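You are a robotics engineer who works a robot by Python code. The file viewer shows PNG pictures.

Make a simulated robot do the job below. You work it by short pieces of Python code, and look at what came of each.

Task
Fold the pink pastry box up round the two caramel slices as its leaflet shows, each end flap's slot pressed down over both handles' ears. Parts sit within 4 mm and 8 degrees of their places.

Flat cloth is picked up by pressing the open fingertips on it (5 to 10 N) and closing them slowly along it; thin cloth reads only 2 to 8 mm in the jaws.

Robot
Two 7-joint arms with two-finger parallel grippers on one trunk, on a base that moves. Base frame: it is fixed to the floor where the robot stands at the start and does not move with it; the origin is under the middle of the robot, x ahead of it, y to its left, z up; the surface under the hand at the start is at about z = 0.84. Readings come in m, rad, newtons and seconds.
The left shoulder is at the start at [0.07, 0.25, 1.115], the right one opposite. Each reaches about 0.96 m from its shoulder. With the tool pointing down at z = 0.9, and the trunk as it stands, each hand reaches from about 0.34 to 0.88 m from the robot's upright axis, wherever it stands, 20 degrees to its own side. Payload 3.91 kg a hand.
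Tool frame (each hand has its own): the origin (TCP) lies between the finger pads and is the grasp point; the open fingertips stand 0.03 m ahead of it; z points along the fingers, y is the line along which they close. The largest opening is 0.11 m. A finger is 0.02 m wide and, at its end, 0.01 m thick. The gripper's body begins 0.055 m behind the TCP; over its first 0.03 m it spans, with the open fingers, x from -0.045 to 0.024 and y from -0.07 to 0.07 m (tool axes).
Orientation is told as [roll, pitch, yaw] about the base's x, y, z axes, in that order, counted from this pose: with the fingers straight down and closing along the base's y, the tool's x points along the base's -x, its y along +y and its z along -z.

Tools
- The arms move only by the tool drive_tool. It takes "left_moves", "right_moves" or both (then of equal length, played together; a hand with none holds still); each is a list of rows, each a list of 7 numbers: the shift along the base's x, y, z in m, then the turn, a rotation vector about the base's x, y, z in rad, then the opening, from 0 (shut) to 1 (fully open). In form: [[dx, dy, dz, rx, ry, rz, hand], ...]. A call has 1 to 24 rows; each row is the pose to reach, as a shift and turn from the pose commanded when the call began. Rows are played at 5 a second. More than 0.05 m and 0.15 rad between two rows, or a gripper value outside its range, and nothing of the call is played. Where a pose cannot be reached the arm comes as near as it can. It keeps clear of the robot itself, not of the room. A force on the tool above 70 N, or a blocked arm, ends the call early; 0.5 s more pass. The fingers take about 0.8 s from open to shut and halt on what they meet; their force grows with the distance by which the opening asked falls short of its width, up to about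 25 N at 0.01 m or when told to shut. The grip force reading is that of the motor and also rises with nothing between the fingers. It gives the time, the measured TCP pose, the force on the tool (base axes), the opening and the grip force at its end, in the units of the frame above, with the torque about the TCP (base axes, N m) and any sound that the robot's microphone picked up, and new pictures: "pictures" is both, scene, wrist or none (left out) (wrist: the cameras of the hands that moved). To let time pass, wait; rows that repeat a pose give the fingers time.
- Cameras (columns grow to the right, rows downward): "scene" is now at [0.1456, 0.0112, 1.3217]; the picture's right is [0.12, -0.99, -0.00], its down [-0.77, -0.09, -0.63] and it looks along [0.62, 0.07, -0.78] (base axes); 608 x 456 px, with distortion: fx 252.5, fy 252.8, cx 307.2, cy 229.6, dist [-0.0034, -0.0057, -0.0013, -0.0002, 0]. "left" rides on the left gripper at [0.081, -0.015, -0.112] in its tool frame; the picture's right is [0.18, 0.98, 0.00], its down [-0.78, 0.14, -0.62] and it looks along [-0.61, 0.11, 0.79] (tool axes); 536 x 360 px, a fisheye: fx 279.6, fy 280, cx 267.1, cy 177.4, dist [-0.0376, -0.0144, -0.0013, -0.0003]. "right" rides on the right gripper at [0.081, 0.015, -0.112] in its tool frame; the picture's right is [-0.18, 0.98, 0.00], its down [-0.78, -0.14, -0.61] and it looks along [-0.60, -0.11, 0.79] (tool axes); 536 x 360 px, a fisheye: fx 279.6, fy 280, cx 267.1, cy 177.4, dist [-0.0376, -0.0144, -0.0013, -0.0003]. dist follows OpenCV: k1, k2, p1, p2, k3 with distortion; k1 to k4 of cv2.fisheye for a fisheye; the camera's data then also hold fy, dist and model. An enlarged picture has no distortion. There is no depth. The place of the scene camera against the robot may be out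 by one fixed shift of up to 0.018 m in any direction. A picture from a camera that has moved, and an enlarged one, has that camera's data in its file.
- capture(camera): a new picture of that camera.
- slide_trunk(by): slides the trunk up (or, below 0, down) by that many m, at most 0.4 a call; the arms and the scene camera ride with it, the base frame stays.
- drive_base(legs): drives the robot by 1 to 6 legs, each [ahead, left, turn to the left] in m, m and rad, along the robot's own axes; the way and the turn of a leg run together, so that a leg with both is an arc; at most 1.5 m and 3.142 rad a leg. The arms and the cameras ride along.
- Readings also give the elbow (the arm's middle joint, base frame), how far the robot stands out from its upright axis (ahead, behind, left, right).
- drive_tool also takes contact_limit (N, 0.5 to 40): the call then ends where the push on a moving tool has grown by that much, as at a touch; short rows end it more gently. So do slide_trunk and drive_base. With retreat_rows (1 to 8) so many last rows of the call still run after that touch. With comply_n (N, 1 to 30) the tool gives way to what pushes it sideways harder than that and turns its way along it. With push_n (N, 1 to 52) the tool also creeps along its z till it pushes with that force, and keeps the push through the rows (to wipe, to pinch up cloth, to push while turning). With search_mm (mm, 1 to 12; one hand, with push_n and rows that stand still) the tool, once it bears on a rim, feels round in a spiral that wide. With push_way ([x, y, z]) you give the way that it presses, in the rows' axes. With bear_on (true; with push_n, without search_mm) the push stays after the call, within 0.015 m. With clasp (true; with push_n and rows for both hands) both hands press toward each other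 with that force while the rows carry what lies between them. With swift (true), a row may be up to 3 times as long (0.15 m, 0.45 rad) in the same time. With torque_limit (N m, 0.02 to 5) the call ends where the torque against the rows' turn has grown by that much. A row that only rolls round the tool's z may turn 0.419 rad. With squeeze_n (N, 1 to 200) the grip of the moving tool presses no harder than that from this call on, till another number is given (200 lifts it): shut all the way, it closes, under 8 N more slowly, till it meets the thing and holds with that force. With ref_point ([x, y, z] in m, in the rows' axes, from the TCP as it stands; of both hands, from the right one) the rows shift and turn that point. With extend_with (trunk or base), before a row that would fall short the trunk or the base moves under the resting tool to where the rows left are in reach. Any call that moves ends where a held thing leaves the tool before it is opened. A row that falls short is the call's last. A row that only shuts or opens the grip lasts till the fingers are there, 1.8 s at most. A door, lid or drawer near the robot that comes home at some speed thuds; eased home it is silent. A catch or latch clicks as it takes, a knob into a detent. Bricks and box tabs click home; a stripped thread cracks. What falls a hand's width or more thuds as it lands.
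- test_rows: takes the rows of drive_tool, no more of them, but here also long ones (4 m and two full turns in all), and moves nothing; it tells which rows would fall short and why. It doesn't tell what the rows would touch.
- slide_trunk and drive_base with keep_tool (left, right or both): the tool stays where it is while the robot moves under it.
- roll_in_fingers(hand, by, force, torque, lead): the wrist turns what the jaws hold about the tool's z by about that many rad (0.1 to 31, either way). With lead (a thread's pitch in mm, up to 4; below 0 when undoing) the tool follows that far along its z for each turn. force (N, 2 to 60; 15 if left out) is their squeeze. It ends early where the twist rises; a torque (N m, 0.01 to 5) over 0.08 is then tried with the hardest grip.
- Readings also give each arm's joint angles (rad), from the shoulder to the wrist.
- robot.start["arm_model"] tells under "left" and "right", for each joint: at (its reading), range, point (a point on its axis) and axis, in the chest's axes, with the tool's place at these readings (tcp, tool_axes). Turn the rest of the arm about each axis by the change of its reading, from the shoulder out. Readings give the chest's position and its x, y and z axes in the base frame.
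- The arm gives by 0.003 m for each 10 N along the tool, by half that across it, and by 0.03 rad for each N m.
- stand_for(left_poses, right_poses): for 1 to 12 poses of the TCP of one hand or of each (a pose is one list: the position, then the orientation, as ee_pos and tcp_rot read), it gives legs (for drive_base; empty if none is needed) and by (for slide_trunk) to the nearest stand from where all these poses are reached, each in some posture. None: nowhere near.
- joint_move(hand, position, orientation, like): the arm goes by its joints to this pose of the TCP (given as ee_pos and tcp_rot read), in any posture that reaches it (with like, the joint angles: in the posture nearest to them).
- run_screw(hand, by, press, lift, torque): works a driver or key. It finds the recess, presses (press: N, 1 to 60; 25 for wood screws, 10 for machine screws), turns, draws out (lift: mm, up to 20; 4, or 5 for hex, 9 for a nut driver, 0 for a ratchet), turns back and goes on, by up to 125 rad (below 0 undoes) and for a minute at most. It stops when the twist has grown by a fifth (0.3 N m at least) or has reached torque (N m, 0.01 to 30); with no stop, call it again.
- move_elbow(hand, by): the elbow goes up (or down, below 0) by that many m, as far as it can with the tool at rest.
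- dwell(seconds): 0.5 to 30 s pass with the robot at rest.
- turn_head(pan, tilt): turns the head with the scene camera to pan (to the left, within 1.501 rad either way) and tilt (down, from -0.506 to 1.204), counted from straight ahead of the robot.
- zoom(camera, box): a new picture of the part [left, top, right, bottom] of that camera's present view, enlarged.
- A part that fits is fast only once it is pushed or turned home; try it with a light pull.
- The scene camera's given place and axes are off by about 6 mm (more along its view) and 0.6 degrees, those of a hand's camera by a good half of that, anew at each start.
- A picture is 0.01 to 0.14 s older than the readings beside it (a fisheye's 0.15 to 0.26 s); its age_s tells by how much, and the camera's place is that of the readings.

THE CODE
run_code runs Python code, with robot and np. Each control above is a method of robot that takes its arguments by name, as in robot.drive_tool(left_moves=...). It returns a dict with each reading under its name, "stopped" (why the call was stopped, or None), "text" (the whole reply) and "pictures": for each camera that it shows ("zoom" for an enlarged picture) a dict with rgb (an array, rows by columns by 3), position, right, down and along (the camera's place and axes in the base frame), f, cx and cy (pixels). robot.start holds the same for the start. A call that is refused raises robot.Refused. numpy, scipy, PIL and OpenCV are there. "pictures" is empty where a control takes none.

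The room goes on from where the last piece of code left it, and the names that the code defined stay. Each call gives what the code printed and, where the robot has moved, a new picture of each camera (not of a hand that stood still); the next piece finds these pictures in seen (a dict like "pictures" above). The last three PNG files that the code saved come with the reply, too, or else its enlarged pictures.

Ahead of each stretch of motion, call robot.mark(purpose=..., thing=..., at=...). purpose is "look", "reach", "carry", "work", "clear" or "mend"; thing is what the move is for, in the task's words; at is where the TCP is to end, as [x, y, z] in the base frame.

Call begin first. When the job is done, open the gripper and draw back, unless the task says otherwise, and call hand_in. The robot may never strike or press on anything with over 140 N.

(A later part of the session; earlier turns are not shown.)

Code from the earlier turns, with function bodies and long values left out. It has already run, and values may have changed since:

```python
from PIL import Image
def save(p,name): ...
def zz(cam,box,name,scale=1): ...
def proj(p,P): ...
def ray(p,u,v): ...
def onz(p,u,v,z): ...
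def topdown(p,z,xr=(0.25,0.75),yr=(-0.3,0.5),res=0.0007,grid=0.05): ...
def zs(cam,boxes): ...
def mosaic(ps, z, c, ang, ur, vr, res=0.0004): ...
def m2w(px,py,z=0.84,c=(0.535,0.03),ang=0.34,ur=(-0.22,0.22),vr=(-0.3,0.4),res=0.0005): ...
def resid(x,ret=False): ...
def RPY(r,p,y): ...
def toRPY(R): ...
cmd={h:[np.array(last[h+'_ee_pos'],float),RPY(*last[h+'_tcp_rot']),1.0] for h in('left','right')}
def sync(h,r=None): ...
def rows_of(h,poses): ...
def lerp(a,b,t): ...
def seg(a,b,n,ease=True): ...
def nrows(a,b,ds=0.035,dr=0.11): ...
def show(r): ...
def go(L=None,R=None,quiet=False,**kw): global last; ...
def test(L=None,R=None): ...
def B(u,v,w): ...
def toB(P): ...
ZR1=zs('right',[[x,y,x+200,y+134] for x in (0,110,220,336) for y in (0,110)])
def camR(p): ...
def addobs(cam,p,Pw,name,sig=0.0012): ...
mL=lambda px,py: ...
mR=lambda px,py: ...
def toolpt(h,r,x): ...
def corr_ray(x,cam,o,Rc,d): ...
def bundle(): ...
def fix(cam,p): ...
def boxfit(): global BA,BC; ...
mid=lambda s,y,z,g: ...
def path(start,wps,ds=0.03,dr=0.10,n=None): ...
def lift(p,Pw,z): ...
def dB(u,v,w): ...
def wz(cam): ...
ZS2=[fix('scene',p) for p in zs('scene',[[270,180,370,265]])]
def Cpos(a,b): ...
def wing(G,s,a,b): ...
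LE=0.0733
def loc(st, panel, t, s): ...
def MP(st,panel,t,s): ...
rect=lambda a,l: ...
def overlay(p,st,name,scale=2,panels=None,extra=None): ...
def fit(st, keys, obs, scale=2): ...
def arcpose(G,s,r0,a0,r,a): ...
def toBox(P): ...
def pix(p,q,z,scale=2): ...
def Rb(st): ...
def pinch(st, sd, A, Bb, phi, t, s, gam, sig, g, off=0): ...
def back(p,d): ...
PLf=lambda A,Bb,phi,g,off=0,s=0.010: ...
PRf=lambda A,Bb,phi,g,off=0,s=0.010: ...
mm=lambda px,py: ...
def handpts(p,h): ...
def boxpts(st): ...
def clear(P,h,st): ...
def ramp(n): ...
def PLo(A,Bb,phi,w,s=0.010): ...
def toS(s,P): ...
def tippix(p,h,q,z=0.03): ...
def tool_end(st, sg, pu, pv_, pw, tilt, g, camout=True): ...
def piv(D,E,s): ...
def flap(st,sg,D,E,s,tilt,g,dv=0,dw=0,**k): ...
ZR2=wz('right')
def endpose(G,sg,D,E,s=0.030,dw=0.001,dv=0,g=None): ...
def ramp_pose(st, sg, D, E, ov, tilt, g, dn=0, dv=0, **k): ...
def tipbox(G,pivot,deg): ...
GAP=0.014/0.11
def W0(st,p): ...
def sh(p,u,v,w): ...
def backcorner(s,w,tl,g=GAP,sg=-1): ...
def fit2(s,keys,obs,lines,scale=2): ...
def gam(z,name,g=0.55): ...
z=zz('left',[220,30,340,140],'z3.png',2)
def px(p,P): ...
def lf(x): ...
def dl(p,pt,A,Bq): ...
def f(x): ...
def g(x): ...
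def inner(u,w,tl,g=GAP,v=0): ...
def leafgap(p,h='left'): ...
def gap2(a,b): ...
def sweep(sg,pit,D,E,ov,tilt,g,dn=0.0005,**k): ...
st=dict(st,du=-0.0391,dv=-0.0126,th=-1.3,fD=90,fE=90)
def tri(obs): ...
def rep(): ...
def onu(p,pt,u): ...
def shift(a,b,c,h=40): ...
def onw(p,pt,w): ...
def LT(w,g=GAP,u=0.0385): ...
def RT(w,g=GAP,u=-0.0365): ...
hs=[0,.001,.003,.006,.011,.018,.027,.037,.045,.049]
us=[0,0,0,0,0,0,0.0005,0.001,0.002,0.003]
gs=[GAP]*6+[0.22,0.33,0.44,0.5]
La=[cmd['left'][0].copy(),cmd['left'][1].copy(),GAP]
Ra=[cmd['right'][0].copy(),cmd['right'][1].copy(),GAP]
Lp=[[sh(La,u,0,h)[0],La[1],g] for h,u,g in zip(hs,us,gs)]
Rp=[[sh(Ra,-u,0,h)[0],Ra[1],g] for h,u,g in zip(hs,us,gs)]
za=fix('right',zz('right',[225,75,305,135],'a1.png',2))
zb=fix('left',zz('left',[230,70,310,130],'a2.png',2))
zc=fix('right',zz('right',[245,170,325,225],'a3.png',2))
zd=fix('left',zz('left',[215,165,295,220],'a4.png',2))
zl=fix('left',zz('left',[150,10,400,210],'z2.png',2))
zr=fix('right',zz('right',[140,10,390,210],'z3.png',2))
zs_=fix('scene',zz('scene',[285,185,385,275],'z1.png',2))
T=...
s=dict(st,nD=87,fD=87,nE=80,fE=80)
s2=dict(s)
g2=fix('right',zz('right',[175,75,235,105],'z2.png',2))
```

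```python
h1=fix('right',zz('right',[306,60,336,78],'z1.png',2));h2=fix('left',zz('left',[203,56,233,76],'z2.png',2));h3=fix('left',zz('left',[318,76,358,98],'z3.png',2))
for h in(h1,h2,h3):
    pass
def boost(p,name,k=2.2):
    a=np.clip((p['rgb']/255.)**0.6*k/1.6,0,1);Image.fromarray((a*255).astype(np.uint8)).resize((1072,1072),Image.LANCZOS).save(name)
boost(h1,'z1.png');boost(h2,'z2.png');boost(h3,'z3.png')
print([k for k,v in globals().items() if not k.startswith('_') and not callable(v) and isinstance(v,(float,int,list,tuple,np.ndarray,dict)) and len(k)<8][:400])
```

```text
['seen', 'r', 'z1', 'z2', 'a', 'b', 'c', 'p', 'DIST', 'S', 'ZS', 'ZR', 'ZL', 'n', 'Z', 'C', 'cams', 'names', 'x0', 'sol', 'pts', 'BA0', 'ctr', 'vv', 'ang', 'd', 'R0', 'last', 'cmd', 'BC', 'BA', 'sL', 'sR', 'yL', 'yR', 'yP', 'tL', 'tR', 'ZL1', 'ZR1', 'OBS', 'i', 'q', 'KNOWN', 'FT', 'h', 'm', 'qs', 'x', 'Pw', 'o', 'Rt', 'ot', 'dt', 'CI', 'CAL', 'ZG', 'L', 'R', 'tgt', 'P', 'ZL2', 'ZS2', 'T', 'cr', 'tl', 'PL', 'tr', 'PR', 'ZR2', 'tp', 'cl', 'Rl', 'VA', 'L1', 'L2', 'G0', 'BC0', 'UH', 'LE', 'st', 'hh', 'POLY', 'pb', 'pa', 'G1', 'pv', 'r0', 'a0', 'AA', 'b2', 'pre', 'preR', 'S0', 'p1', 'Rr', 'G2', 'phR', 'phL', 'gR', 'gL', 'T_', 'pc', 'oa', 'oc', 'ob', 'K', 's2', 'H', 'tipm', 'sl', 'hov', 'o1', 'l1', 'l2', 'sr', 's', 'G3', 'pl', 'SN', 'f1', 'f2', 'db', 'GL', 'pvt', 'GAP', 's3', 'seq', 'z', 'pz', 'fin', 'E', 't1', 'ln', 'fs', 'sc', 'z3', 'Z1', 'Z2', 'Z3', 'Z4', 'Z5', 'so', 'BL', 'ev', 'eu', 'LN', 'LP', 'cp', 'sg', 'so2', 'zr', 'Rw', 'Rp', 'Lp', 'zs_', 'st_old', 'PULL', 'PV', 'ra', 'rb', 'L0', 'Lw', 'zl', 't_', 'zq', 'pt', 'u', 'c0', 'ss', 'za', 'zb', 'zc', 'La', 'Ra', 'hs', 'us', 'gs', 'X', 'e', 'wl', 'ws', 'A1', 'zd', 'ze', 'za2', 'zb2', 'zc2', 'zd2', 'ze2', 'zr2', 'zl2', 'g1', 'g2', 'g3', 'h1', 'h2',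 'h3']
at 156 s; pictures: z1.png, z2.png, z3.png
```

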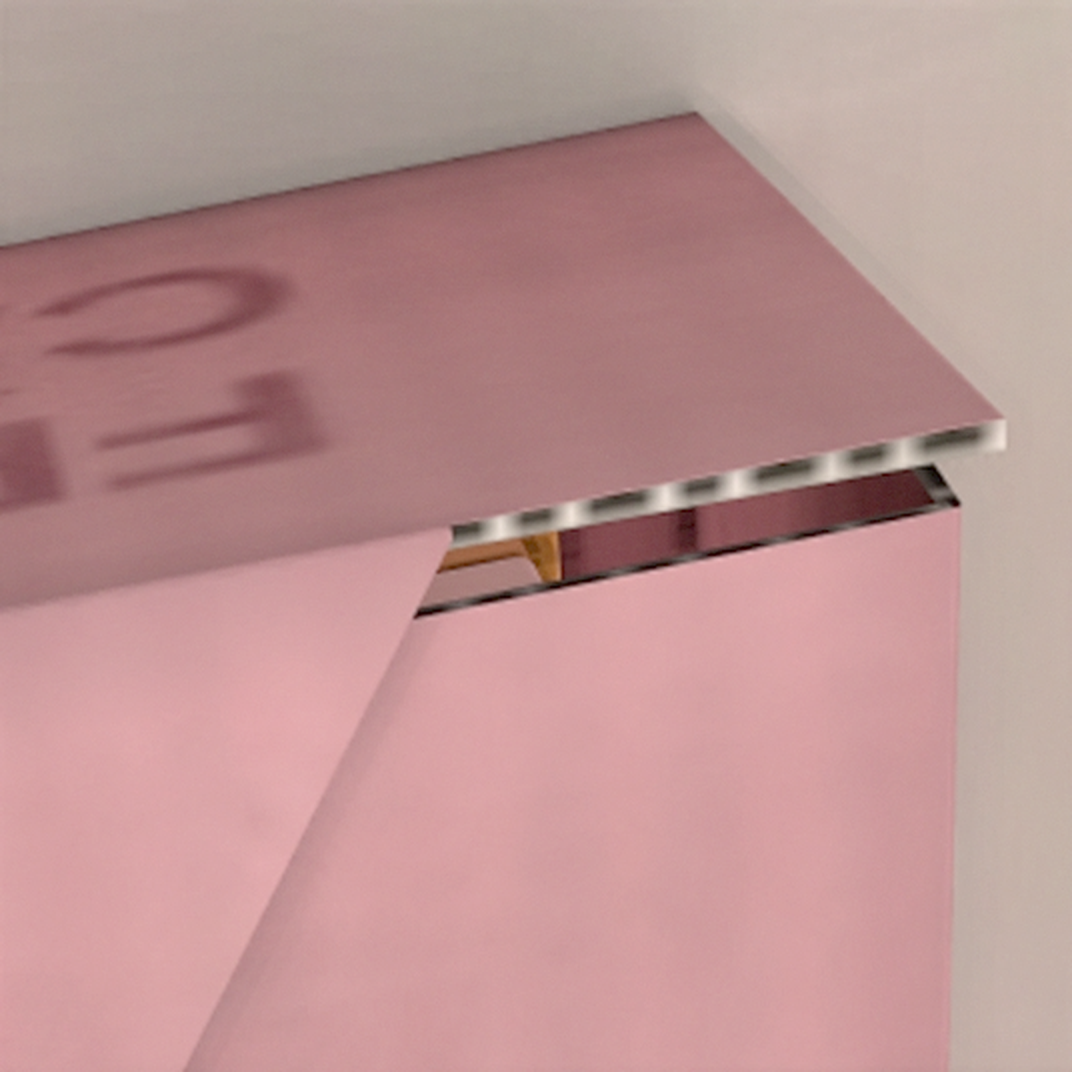

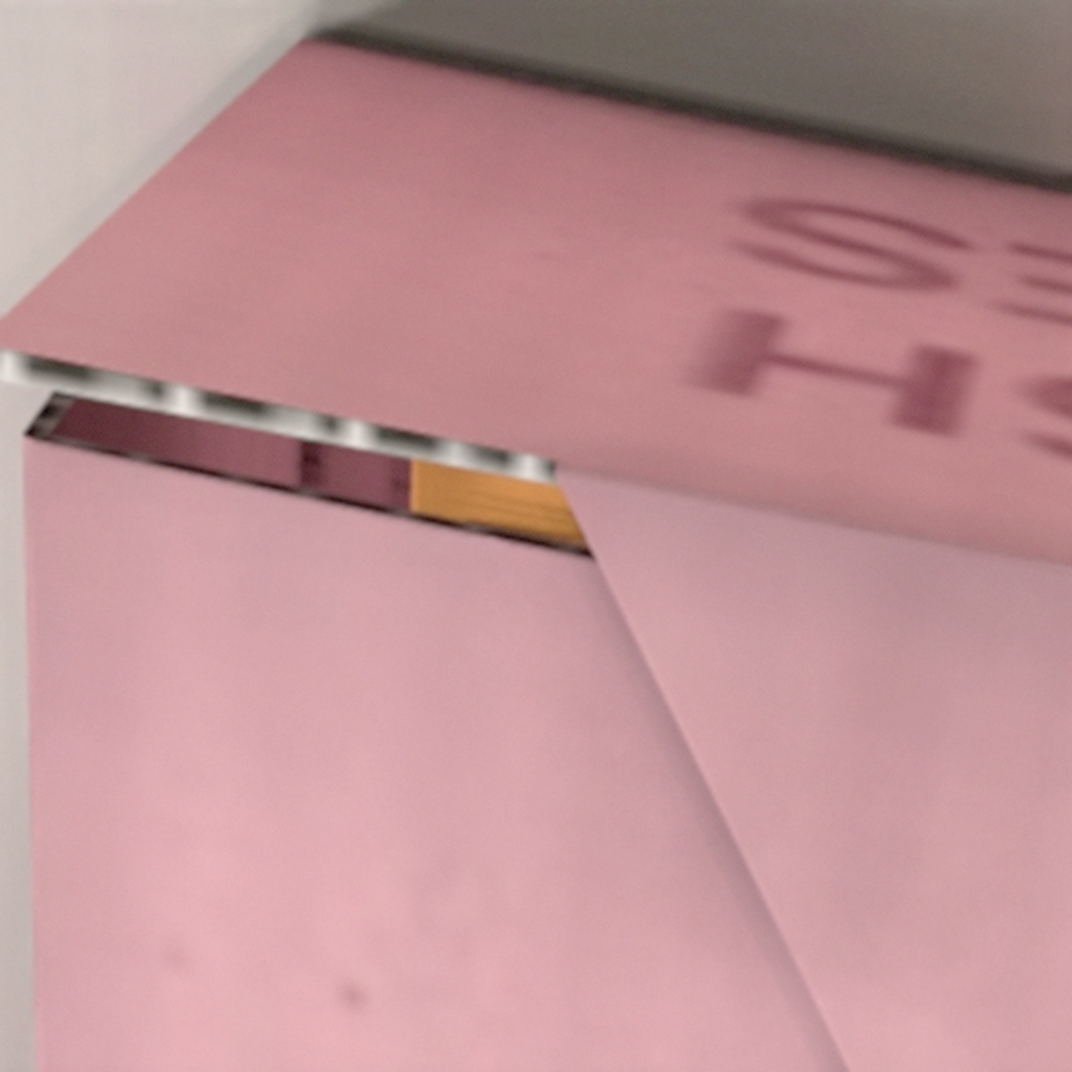

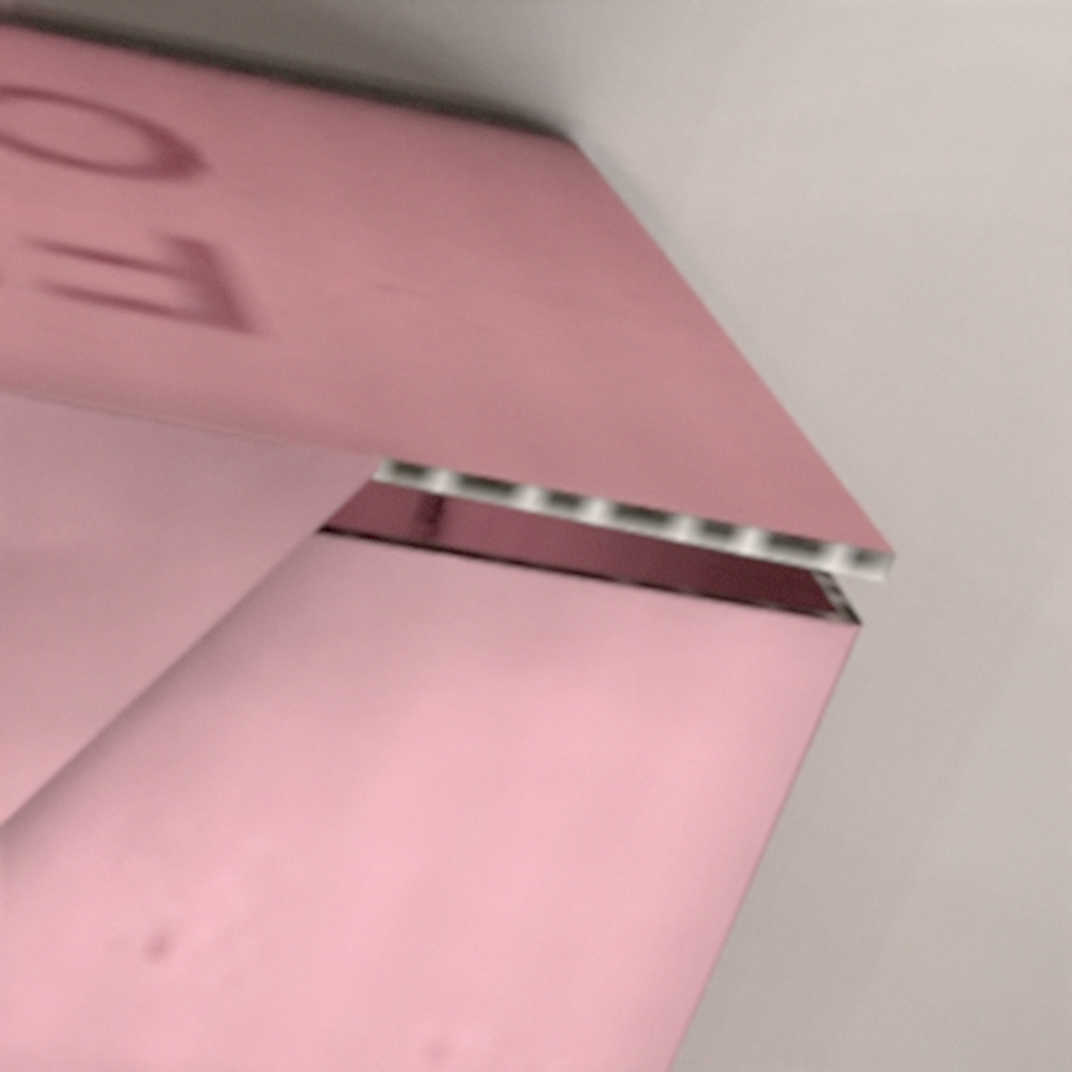

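```python
for k in('sL','sR','cl','cr','tL','tR','yL','yR','KNOWN','BC','BA'):
    print(k,str(globals()[k])[:400])
def desc(v):
    if isinstance(v,dict) and 'rgb' in v: return ('pic',v['rgb'].shape,np.round(toBox(v['position']),3).tolist(),round(float(v['f'])))
    if isinstance(v,(list,tuple)) and v and isinstance(v[0],dict) and 'rgb' in v[0]: return ('list',len(v),desc(v[0]))
for k,v in list(globals().items()):
    d_=desc(v)
    if d_: print(k,d_)
```

```text
sL [0.52282291 0.33066512 0.89408529]
sR [ 0.45958441 -0.15041011  0.89408529]
cl [array([0.55131758, 0.02185276, 0.95170004]), array([[ 8.54551474e-01,  3.33095124e-01, -3.98483897e-01],
       [ 3.01886705e-01, -9.42893228e-01, -1.40772082e-01],
       [-4.22618262e-01,  6.12323400e-17, -9.06307787e-01]]), 0]
cr [array([ 0.3621, -0.047 ,  0.9022]), array([[-0.94242024, -0.33442713,  0.00161128],
       [-0.33442951,  0.94241949, -0.00155041],
       [-0.001     , -0.002     , -0.9999975 ]]), 0.32727272727272727]
tL [array([0.52624087, 0.33255119, 0.95      ]), array([[-0.94322434,  0.33215635,  0.        ],
       [ 0.33215635,  0.94322434,  0.        ],
       [ 0.        ,  0.        , -1.        ]]), 1]
tR [array([ 0.46359541, -0.15094388,  0.95      ]), array([[-0.94753688, -0.31964648,  0.        ],
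       [-0.31964648,  0.94753688,  0.        ],
       [ 0.        ,  0.        , -1.        ]]), 1]
yL -0.34070926916840305
yR 0.32120953141532405
KNOWN {}
BC [0.53058166 0.01344342 0.85083938]
BA 0.3404569260125298
z1 ('pic', (454, 608, 3), [-0.324, 0.124, 0.469], 1892)
z2 ('pic', (454, 608, 3), [-0.324, 0.124, 0.469], 1533)
ZS ('list', 12, ('pic', (454, 608, 3), [-0.324, 0.125, 0.471], 1530))
ZR ('list', 16, ('pic', (536, 536, 3), [-0.209, -0.067, 0.411], 1120))
ZL ('list', 15, ('pic', (536, 536, 3), [0.023, 0.241, 0.377], 316))
Z ('list', 8, ('pic', (536, 536, 3), [-0.159, -0.117, 0.213], 270))
cams ('list', 3, ('pic', (456, 608, 3), [-0.324, 0.125, 0.471], 252))
ZL1 ('list', 8, ('pic', (536, 536, 3), [0.066, 0.341, 0.213], 270))
ZR1 ('list', 8, ('pic', (536, 536, 3), [-0.159, -0.117, 0.213], 270))
h ('pic', (536, 536, 3), [0.138, 0.012, 0.264], 2000)
ZL2 ('list', 8, ('pic', (536, 536, 3), [0.02, 0.319, 0.158], 270))
ZS2 ('list', 1, ('pic', (454, 608, 3), [-0.325, 0.123, 0.456], 1352))
ZR2 ('list', 8, ('pic', (536, 536, 3), [-0.228, 0.016, 0.145], 270))
pb ('pic', (454, 608, 3), [-0.325, 0.121, 0.456], 1044)
pa ('pic', (536, 536, 3), [-0.117, 0.016, 0.222], 738)
b2 ('pic', (454, 608, 3), [-0.324, 0.123, 0.467], 718)
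S0 ('pic', (456, 608, 3), [-0.325, 0.122, 0.458], 252)
p1 ('pic', (536, 536, 3), [0.024, 0.104, 0.318], 125)
pc ('pic', (536, 536, 3), [-0.157, 0.014, 0.21], 391)
pl ('pic', (360, 536, 3), [-0.224, 0.015, 0.165], 280)
SN ('pic', (456, 608, 3), [-0.325, 0.121, 0.456], 252)
z ('pic', (536, 536, 3), [0.184, 0.016, 0.17], 1088)
pz ('pic', (536, 536, 3), [-0.108, 0.015, 0.192], 2000)
sc ('pic', (456, 608, 3), [-0.325, 0.121, 0.456], 252)
z3 ('pic', (454, 608, 3), [-0.324, 0.124, 0.469], 1890)
Z1 ('pic', (454, 608, 3), [-0.325, 0.121, 0.456], 1892)
Z2 ('pic', (454, 608, 3), [-0.325, 0.121, 0.456], 1533)
Z3 ('pic', (454, 608, 3), [-0.325, 0.121, 0.456], 1890)
Z4 ('pic', (454, 608, 3), [-0.325, 0.121, 0.456], 1914)
Z5 ('pic', (454, 608, 3), [-0.325, 0.121, 0.456], 1916)
cp ('pic', (360, 536, 3), [-0.111, 0.015, 0.221], 280)
zr ('pic', (536, 536, 3), [-0.141, 0.014, 0.267], 464)
zs_ ('pic', (454, 608, 3), [-0.325, 0.121, 0.458], 1275)
zl ('pic', (536, 536, 3), [0.138, 0.012, 0.264], 463)
zq ('pic', (536, 536, 3), [0.192, 0.015, 0.21], 1760)
za ('pic', (536, 536, 3), [-0.141, 0.014, 0.267], 1766)
zb ('pic', (536, 536, 3), [0.138, 0.012, 0.264], 1752)
zc ('pic', (536, 536, 3), [-0.141, 0.014, 0.267], 1828)
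zd ('pic', (536, 536, 3), [0.138, 0.012, 0.264], 1841)
ze ('pic', (454, 608, 3), [-0.325, 0.121, 0.458], 3065)
za2 ('pic', (536, 536, 3), [-0.139, 0.015, 0.269], 1766)
zb2 ('pic', (536, 536, 3), [0.137, 0.011, 0.262], 1752)
zc2 ('pic', (536, 536, 3), [-0.139, 0.015, 0.269], 1828)
zd2 ('pic', (536, 536, 3), [0.137, 0.011, 0.262], 1841)
ze2 ('pic', (454, 608, 3), [-0.325, 0.121, 0.456], 3065)
zr2 ('pic', (536, 536, 3), [-0.139, 0.015, 0.269], 464)
zl2 ('pic', (536, 536, 3), [0.137, 0.011, 0.262], 463)
g1 ('pic', (536, 536, 3), [-0.141, 0.014, 0.267], 1784)
g2 ('pic', (536, 536, 3), [-0.141, 0.014, 0.267], 2000)
g3 ('pic', (536, 536, 3), [0.138, 0.012, 0.264], 1813)
h1 ('pic', (536, 536, 3), [-0.141, 0.014, 0.267], 2000)
h2 ('pic', (536, 536, 3), [0.138, 0.012, 0.264], 2000)
h3 ('pic', (536, 536, 3), [0.138, 0.012, 0.264], 2000)
at 156 s; pictures: none, as the robot has not moved
```

```python
def sheet(L,name,n=4):
    ims=[Image.fromarray(p['rgb']).resize((300,300)) for p in L];W=Image.new('RGB',(300*n,300*((len(ims)+n-1)//n)))
    for i,im in enumerate(ims): W.paste(im,(300*(i%n),300*(i//n)))
    W.save(name)
sheet(ZR2+ZR1,'z1.png')
Image.fromarray(ZS2[0]['rgb']).resize((1216,908),Image.LANCZOS).save('z2.png')
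Image.fromarray(z['rgb']).resize((1072,1072),Image.LANCZOS).save('z3.png')
```

```text
at 156 s; pictures: z1.png, z2.png, z3.png
```

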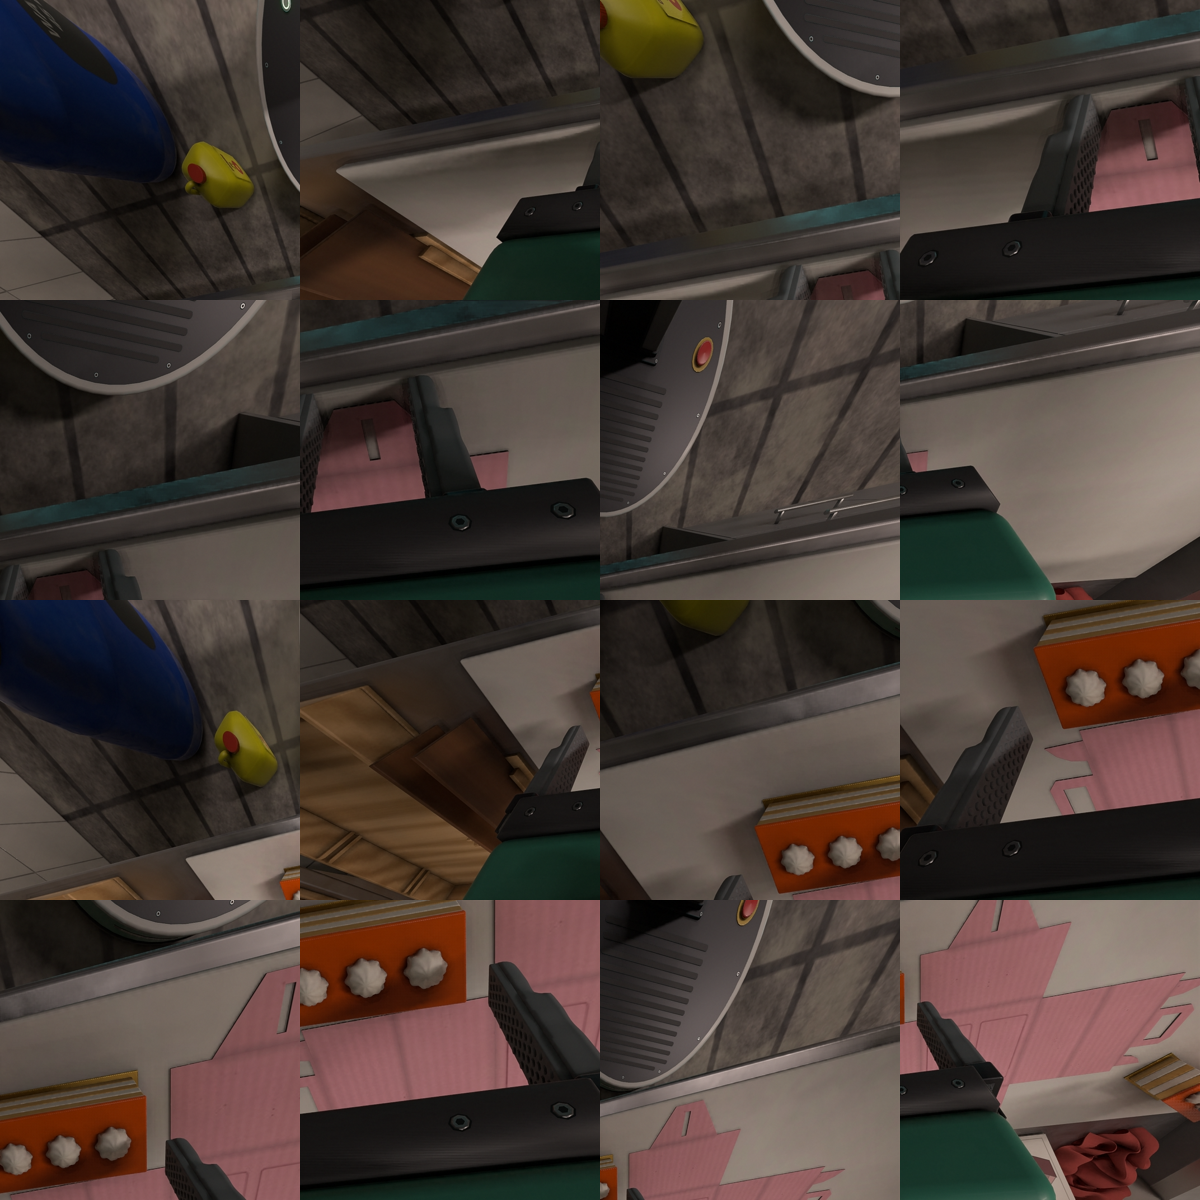

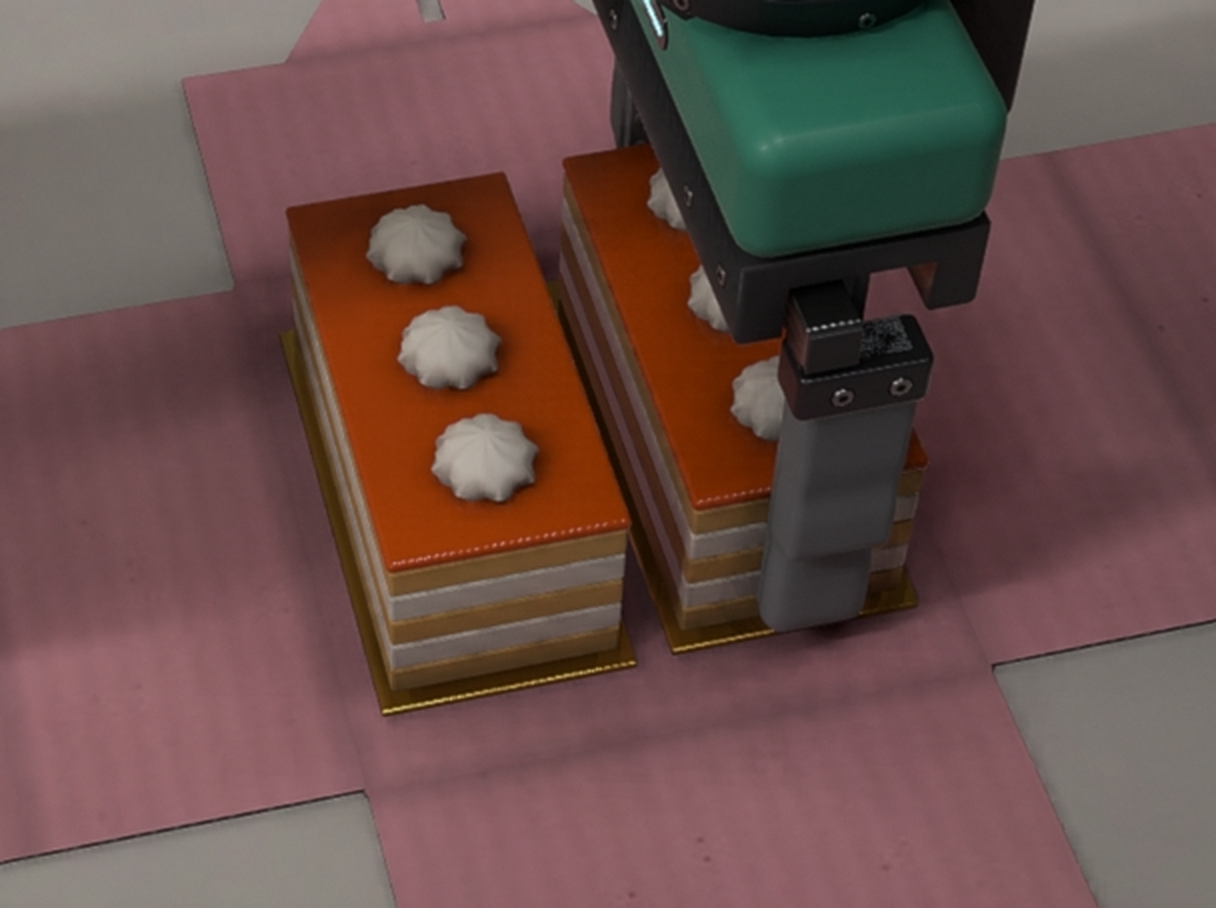

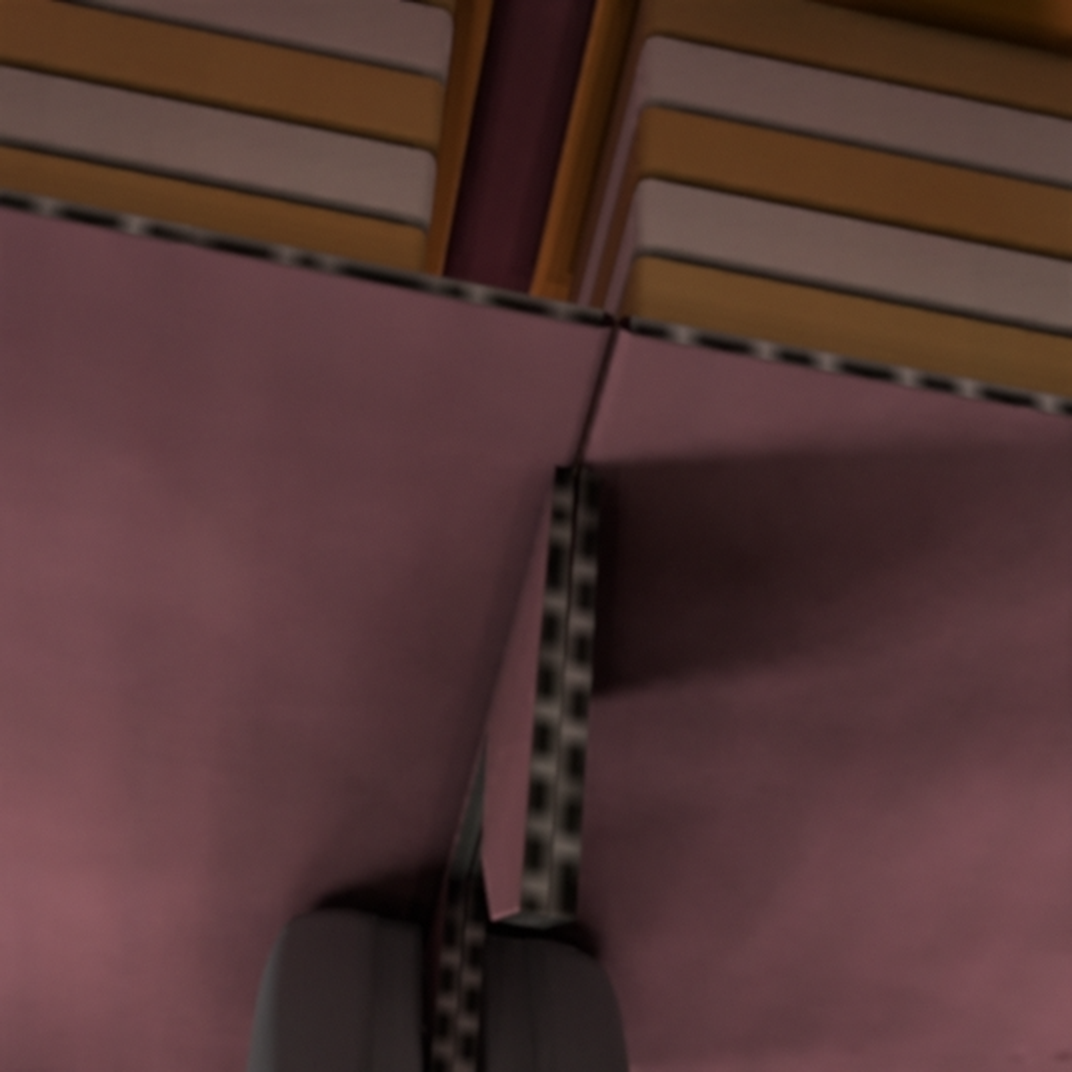

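```python
p=ZS2[0]
top=np.array([onw(p,q,0.0433) for q in((287,209),(503,173),(629,522),(389,570))]);base=np.array([onw(p,q,0.0015) for q in((384,713),(635,663),(279,334))])
print(top,base,[onw(p,q,0) for q in((365,791),(993,665),(233,289))])
print('cake L,W',np.linalg.norm(top[0]-top[3]),np.linalg.norm(top[1]-top[2]),np.linalg.norm(top[2]-top[3]),'base',np.linalg.norm(base[0]-base[2]),np.linalg.norm(base[0]-base[1]))
uf=top[3][0]/1000
print('layers',[onu(p,(391,y),uf)[2] for y in(688,668,643,620,597,572)])
print('near: gold edge',onw(h1,(558,555),0.0015),'outline',onw(h1,(574,552),0),'wall line',onw(h1,(688,530),0),'cream edge',[onw(h1,(490,562),w) for w in(0.008,0.009,0.010)],'cream corner',onw(h1,(527,556),0.009))
print('near bottom corner',onw(h1,(698,112),-0.001),'top corner',onw(h1,(1003,417),0.0725))
print('far: gold edge',onw(h2,(412,487),0.0015),'outline',onw(h2,(399,485),0),'wall line',onw(h2,(310,465),0),'gap limits',onw(h2,(500,472),0.0015),onw(h2,(500,529),0.0015))
print('far bottom corner',onw(h2,(312,42),-0.001),onw(h3,(575,142),-0.001),'right wall line',onw(h3,(434,517),0),'visible to',onw(h3,(332,522),0.0015),onw(h3,(372,484),0.0015))
print('near right: wall line',onw(g2,(572,552),0),'visible to',onw(g2,(685,555),0.0015),'bottom corner',onw(g2,(432,181),-0.001))
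```

```text
[[ 88.   70.7  43.3]
 [ 89.1  22.9  43.3]
 [-10.7  20.2  43.3]
 [-12.5  68.3  43.3]] [[-16.6  70.9   1.5]
 [-15.2  17.8   1.5]
 [ 90.7  74.    1.5]] [array([-33.3,  78.1,   0. ]), array([-30.2, -54.9,   0. ]), array([108.2,  81.9,   0. ])]
cake L,W 100.52865263197354 99.83651636550627 48.13366805054441 base 107.34477164724886 53.11845253770107
layers [np.float64(3.9), np.float64(10.9), np.float64(19.4), np.float64(27.1), np.float64(34.6), np.float64(42.6)]
near: gold edge [-46.1  56.2   1.5] outline [-45.6  57.5   0. ] wall line [-45.6  64.8   0. ] cream edge [array([-48.8,  50.9,   8. ]), array([-49.2,  50.8,   9. ]), array([-49.5,  50.6,  10. ])] cream corner [-49.1  53.1   9. ]
near bottom corner [-70.2  66.2  -1. ] top corner [-74.   65.6  72.5]
far: gold edge [50.7 58.   1.5] outline [50.2 59.1  0. ] wall line [50.4 64.6  0. ] gap limits [52.6 52.6  1.5] [49.2 52.4  1.5]
far bottom corner [74.3 65.1 -1. ] [ 73.5 -66.9  -1. ] right wall line [ 49.5 -65.8   0. ] visible to [ 48.5 -58.9   1.5] [ 51.4 -60.7   1.5]
near right: wall line [-46.2 -64.7   0. ] visible to [-45.1 -56.8   1.5] bottom corner [-71.  -65.7  -1. ]
at 156 s; pictures: none, as the robot has not moved
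```

```python
La=[cmd['left'][0].copy(),cmd['left'][1].copy(),cmd['left'][2]];Ra=[cmd['right'][0].copy(),cmd['right'][1].copy(),cmd['right'][2]]
def O(p,g): return [p[0],p[1],g]
Lp=path(La,[O(sh(La,0.002,0.015,0.016),0.7),O(sh(La,0.004,0.085,0.04),1)],n=6)
Rp=path(Ra,[O(sh(Ra,-0.005,-0.015,0.014),0.7),O(sh(Ra,-0.010,-0.085,0.028),1)],n=6)
print(clear(Lp,'left',st),clear(Rp,'right',st),[leafgap(p) for p in Lp])
t_=test(L=Lp,R=Rp)
if 'every row is in reach' in t_['text']:
    robot.mark(purpose='clear',thing='the pastry box',at=[round(float(x),4) for x in Rp[-1][0]])
    r=go(L=Lp,R=Rp)
    pr=fix('right',robot.capture(camera='right')['pictures']['right'])
    c=proj(pr,W0(st,[-0.072,-0.052,0.071]));print(c)
    c=np.round(c).astype(int)
    k1=fix('right',zz('right',[int(c[0]-22),int(c[1]-20),int(c[0]+22),int(c[1]+20)],'z1.png',2));boost(k1,'z1.png')
    zs_=fix('scene',zz('scene',[285,185,385,275],'z2.png',2))
```

```text
[0.046, 0.05, 0.054, 0.06, 0.064, 0.067] [0.045, 0.049, 0.052, 0.054, 0.056, 0.059] [0.261, 0.264, 0.267, 0.269, 0.271, 0.271]
every row is in reach
t 158.1 stopped None
left [0.5191 0.0988 1.0507] [-0.007 -0.052 -2.803] F [-0.4, 1.1, 0.0] T [-0.02, -0.03, -0.01] w 0.1086 ff 0.1 q [1.709, 0.564, -1.4, 1.857, 1.803, -1.77, -1.471]
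right [ 0.4654 -0.1005  1.0366] [ 0.006 -0.042  0.334] F [0.6, -0.3, -0.4] T [-0.01, -0.01, -0.02] w 0.1085 ff 0.0 q [1.669, 0.613, -1.347, 2.077, -1.401, 1.752, -1.988]
["left joints allow a turn about the tool's z of: [1.571, -5.061]", "right joints allow a turn about the tool's z of: [5.061, -0.873]"]
[301.78004285  68.6967092 ]
at 158 s; pictures: scene, right, left, z1.png, z2.png
```

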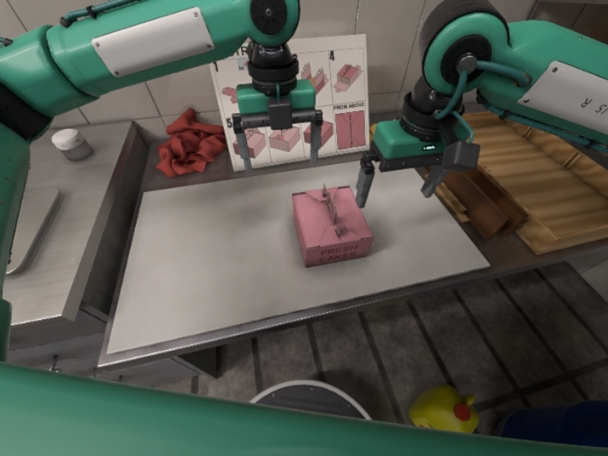

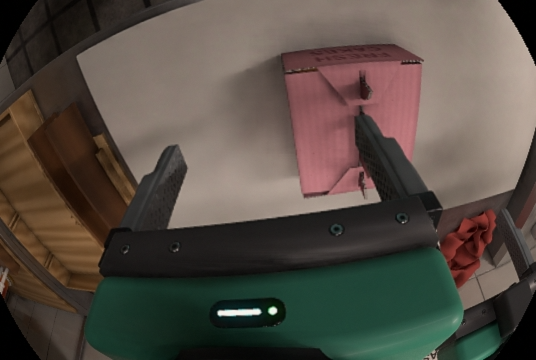

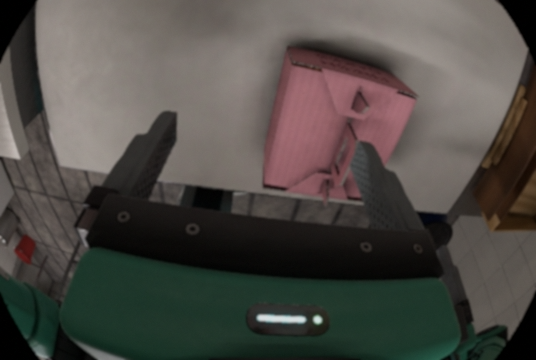

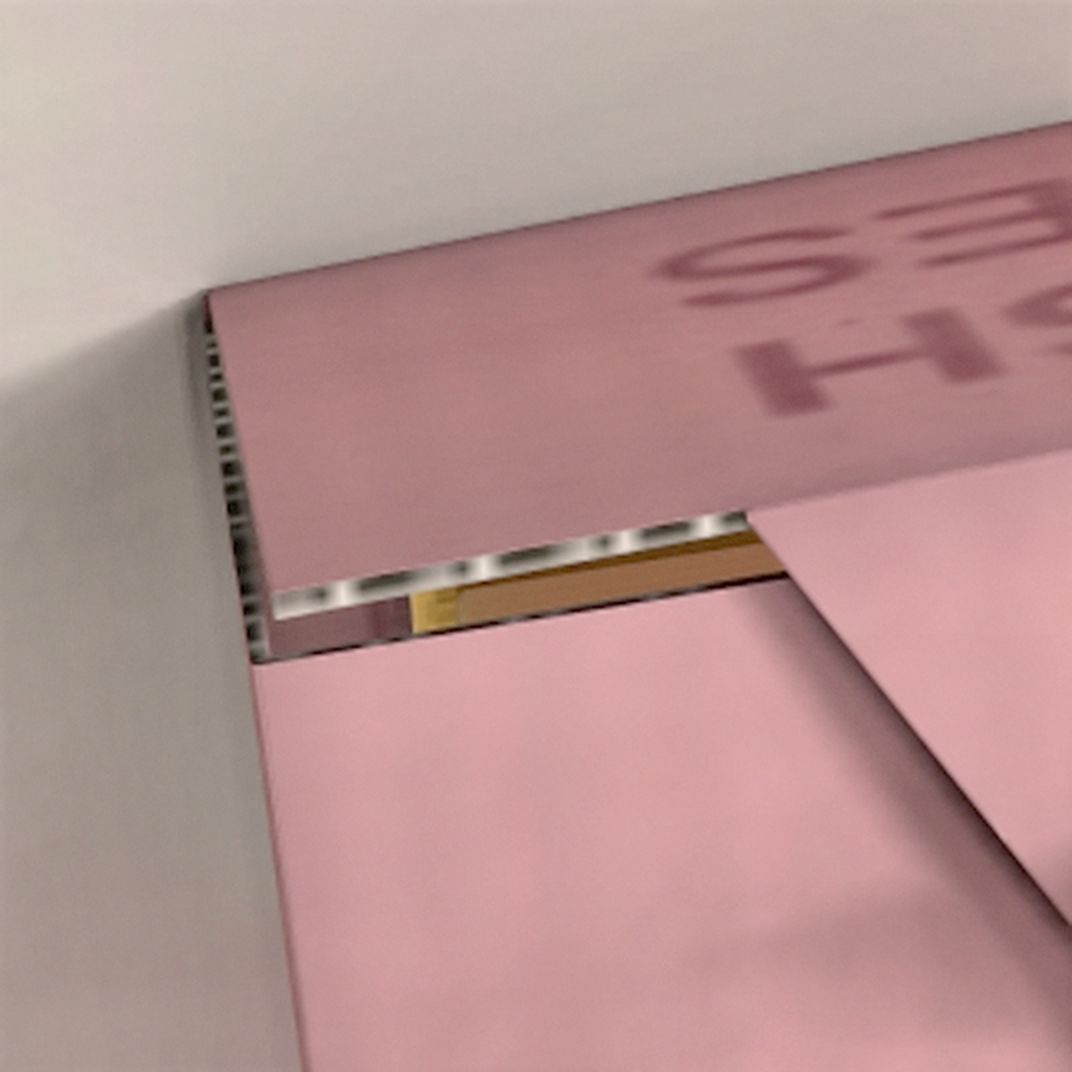

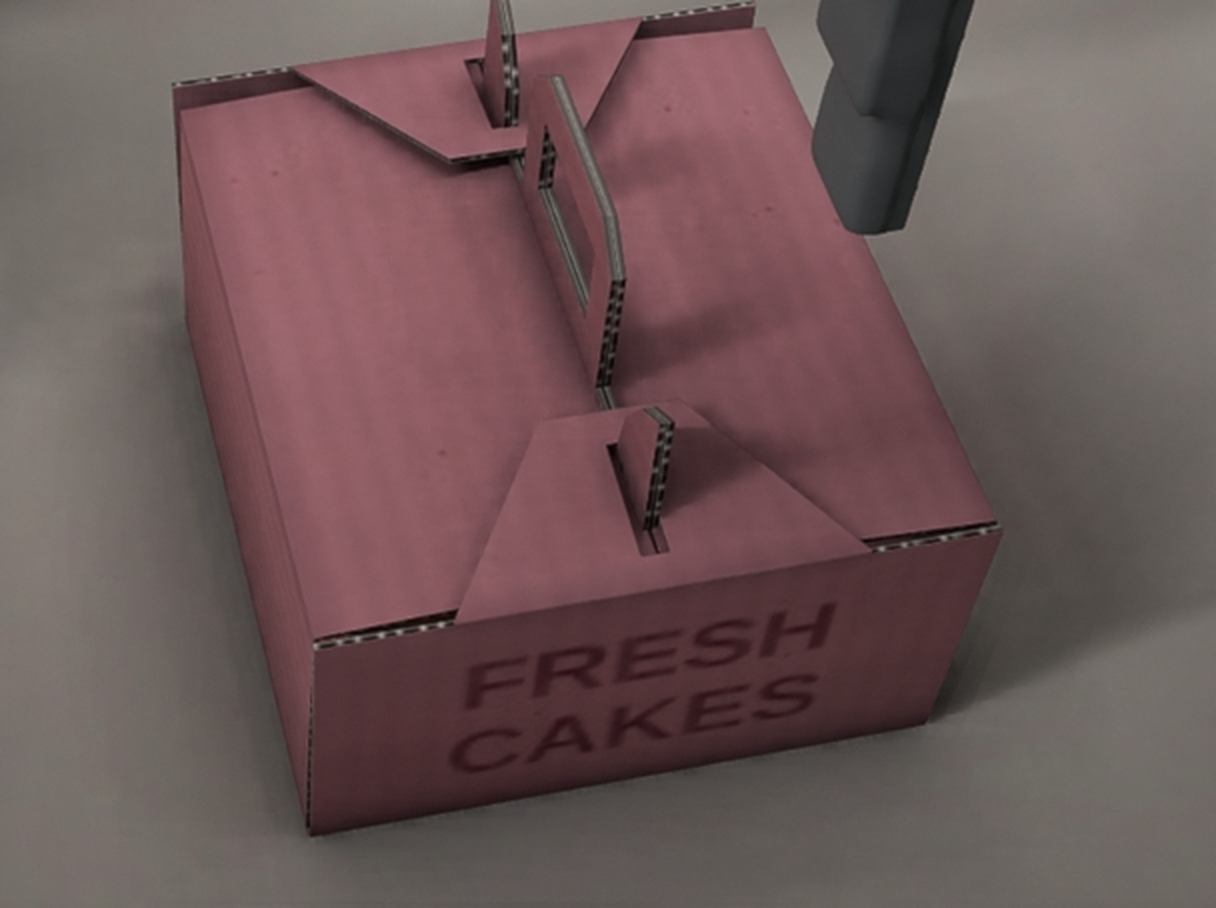

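```python
print('gold edge',onw(k1,(411,614),0.0015),'cake corner',onw(k1,(459,598),0.0015),'cake foot',onw(k1,(480,592),0.0015),onw(k1,(750,543),0.0015))
print('bottom corner',onw(k1,(209,291),-0.001),'bottom edge',onw(k1,(1070,121),-0.001),'top corner',onw(k1,(270,596),0.0725),'tab base',onw(k1,(745,512),0.0725))
za=fix('scene',zz('scene',[300,105,372,158],'z1.png',2))
pl_=fix('left',robot.capture(camera='left')['pictures']['left']);c=np.round(proj(pl_,W0(st,[0,0,0.08]))).astype(int)
zb=fix('left',zz('left',[int(c[0]-85),int(c[1]-85),int(c[0]+85),int(c[1]+85)],'z2.png',2));boost(zb,'z2.png',1.9)
zc=fix('scene',zz('scene',[280,172,390,272],'z3.png',2))
```

```text
gold edge [-45.1 -54.3   1.5] cake corner [-45.6 -50.8   1.5] cake foot [-45.8 -49.3   1.5] [-45.6 -29.9   1.5]
bottom corner [-68.8 -65.5  -1. ] bottom edge [-68.6  -6.4  -1. ] top corner [-72.6 -65.8  72.5] tab base [-72.2 -39.9  72.5]
at 158 s; pictures: z1.png, z2.png, z3.png
```

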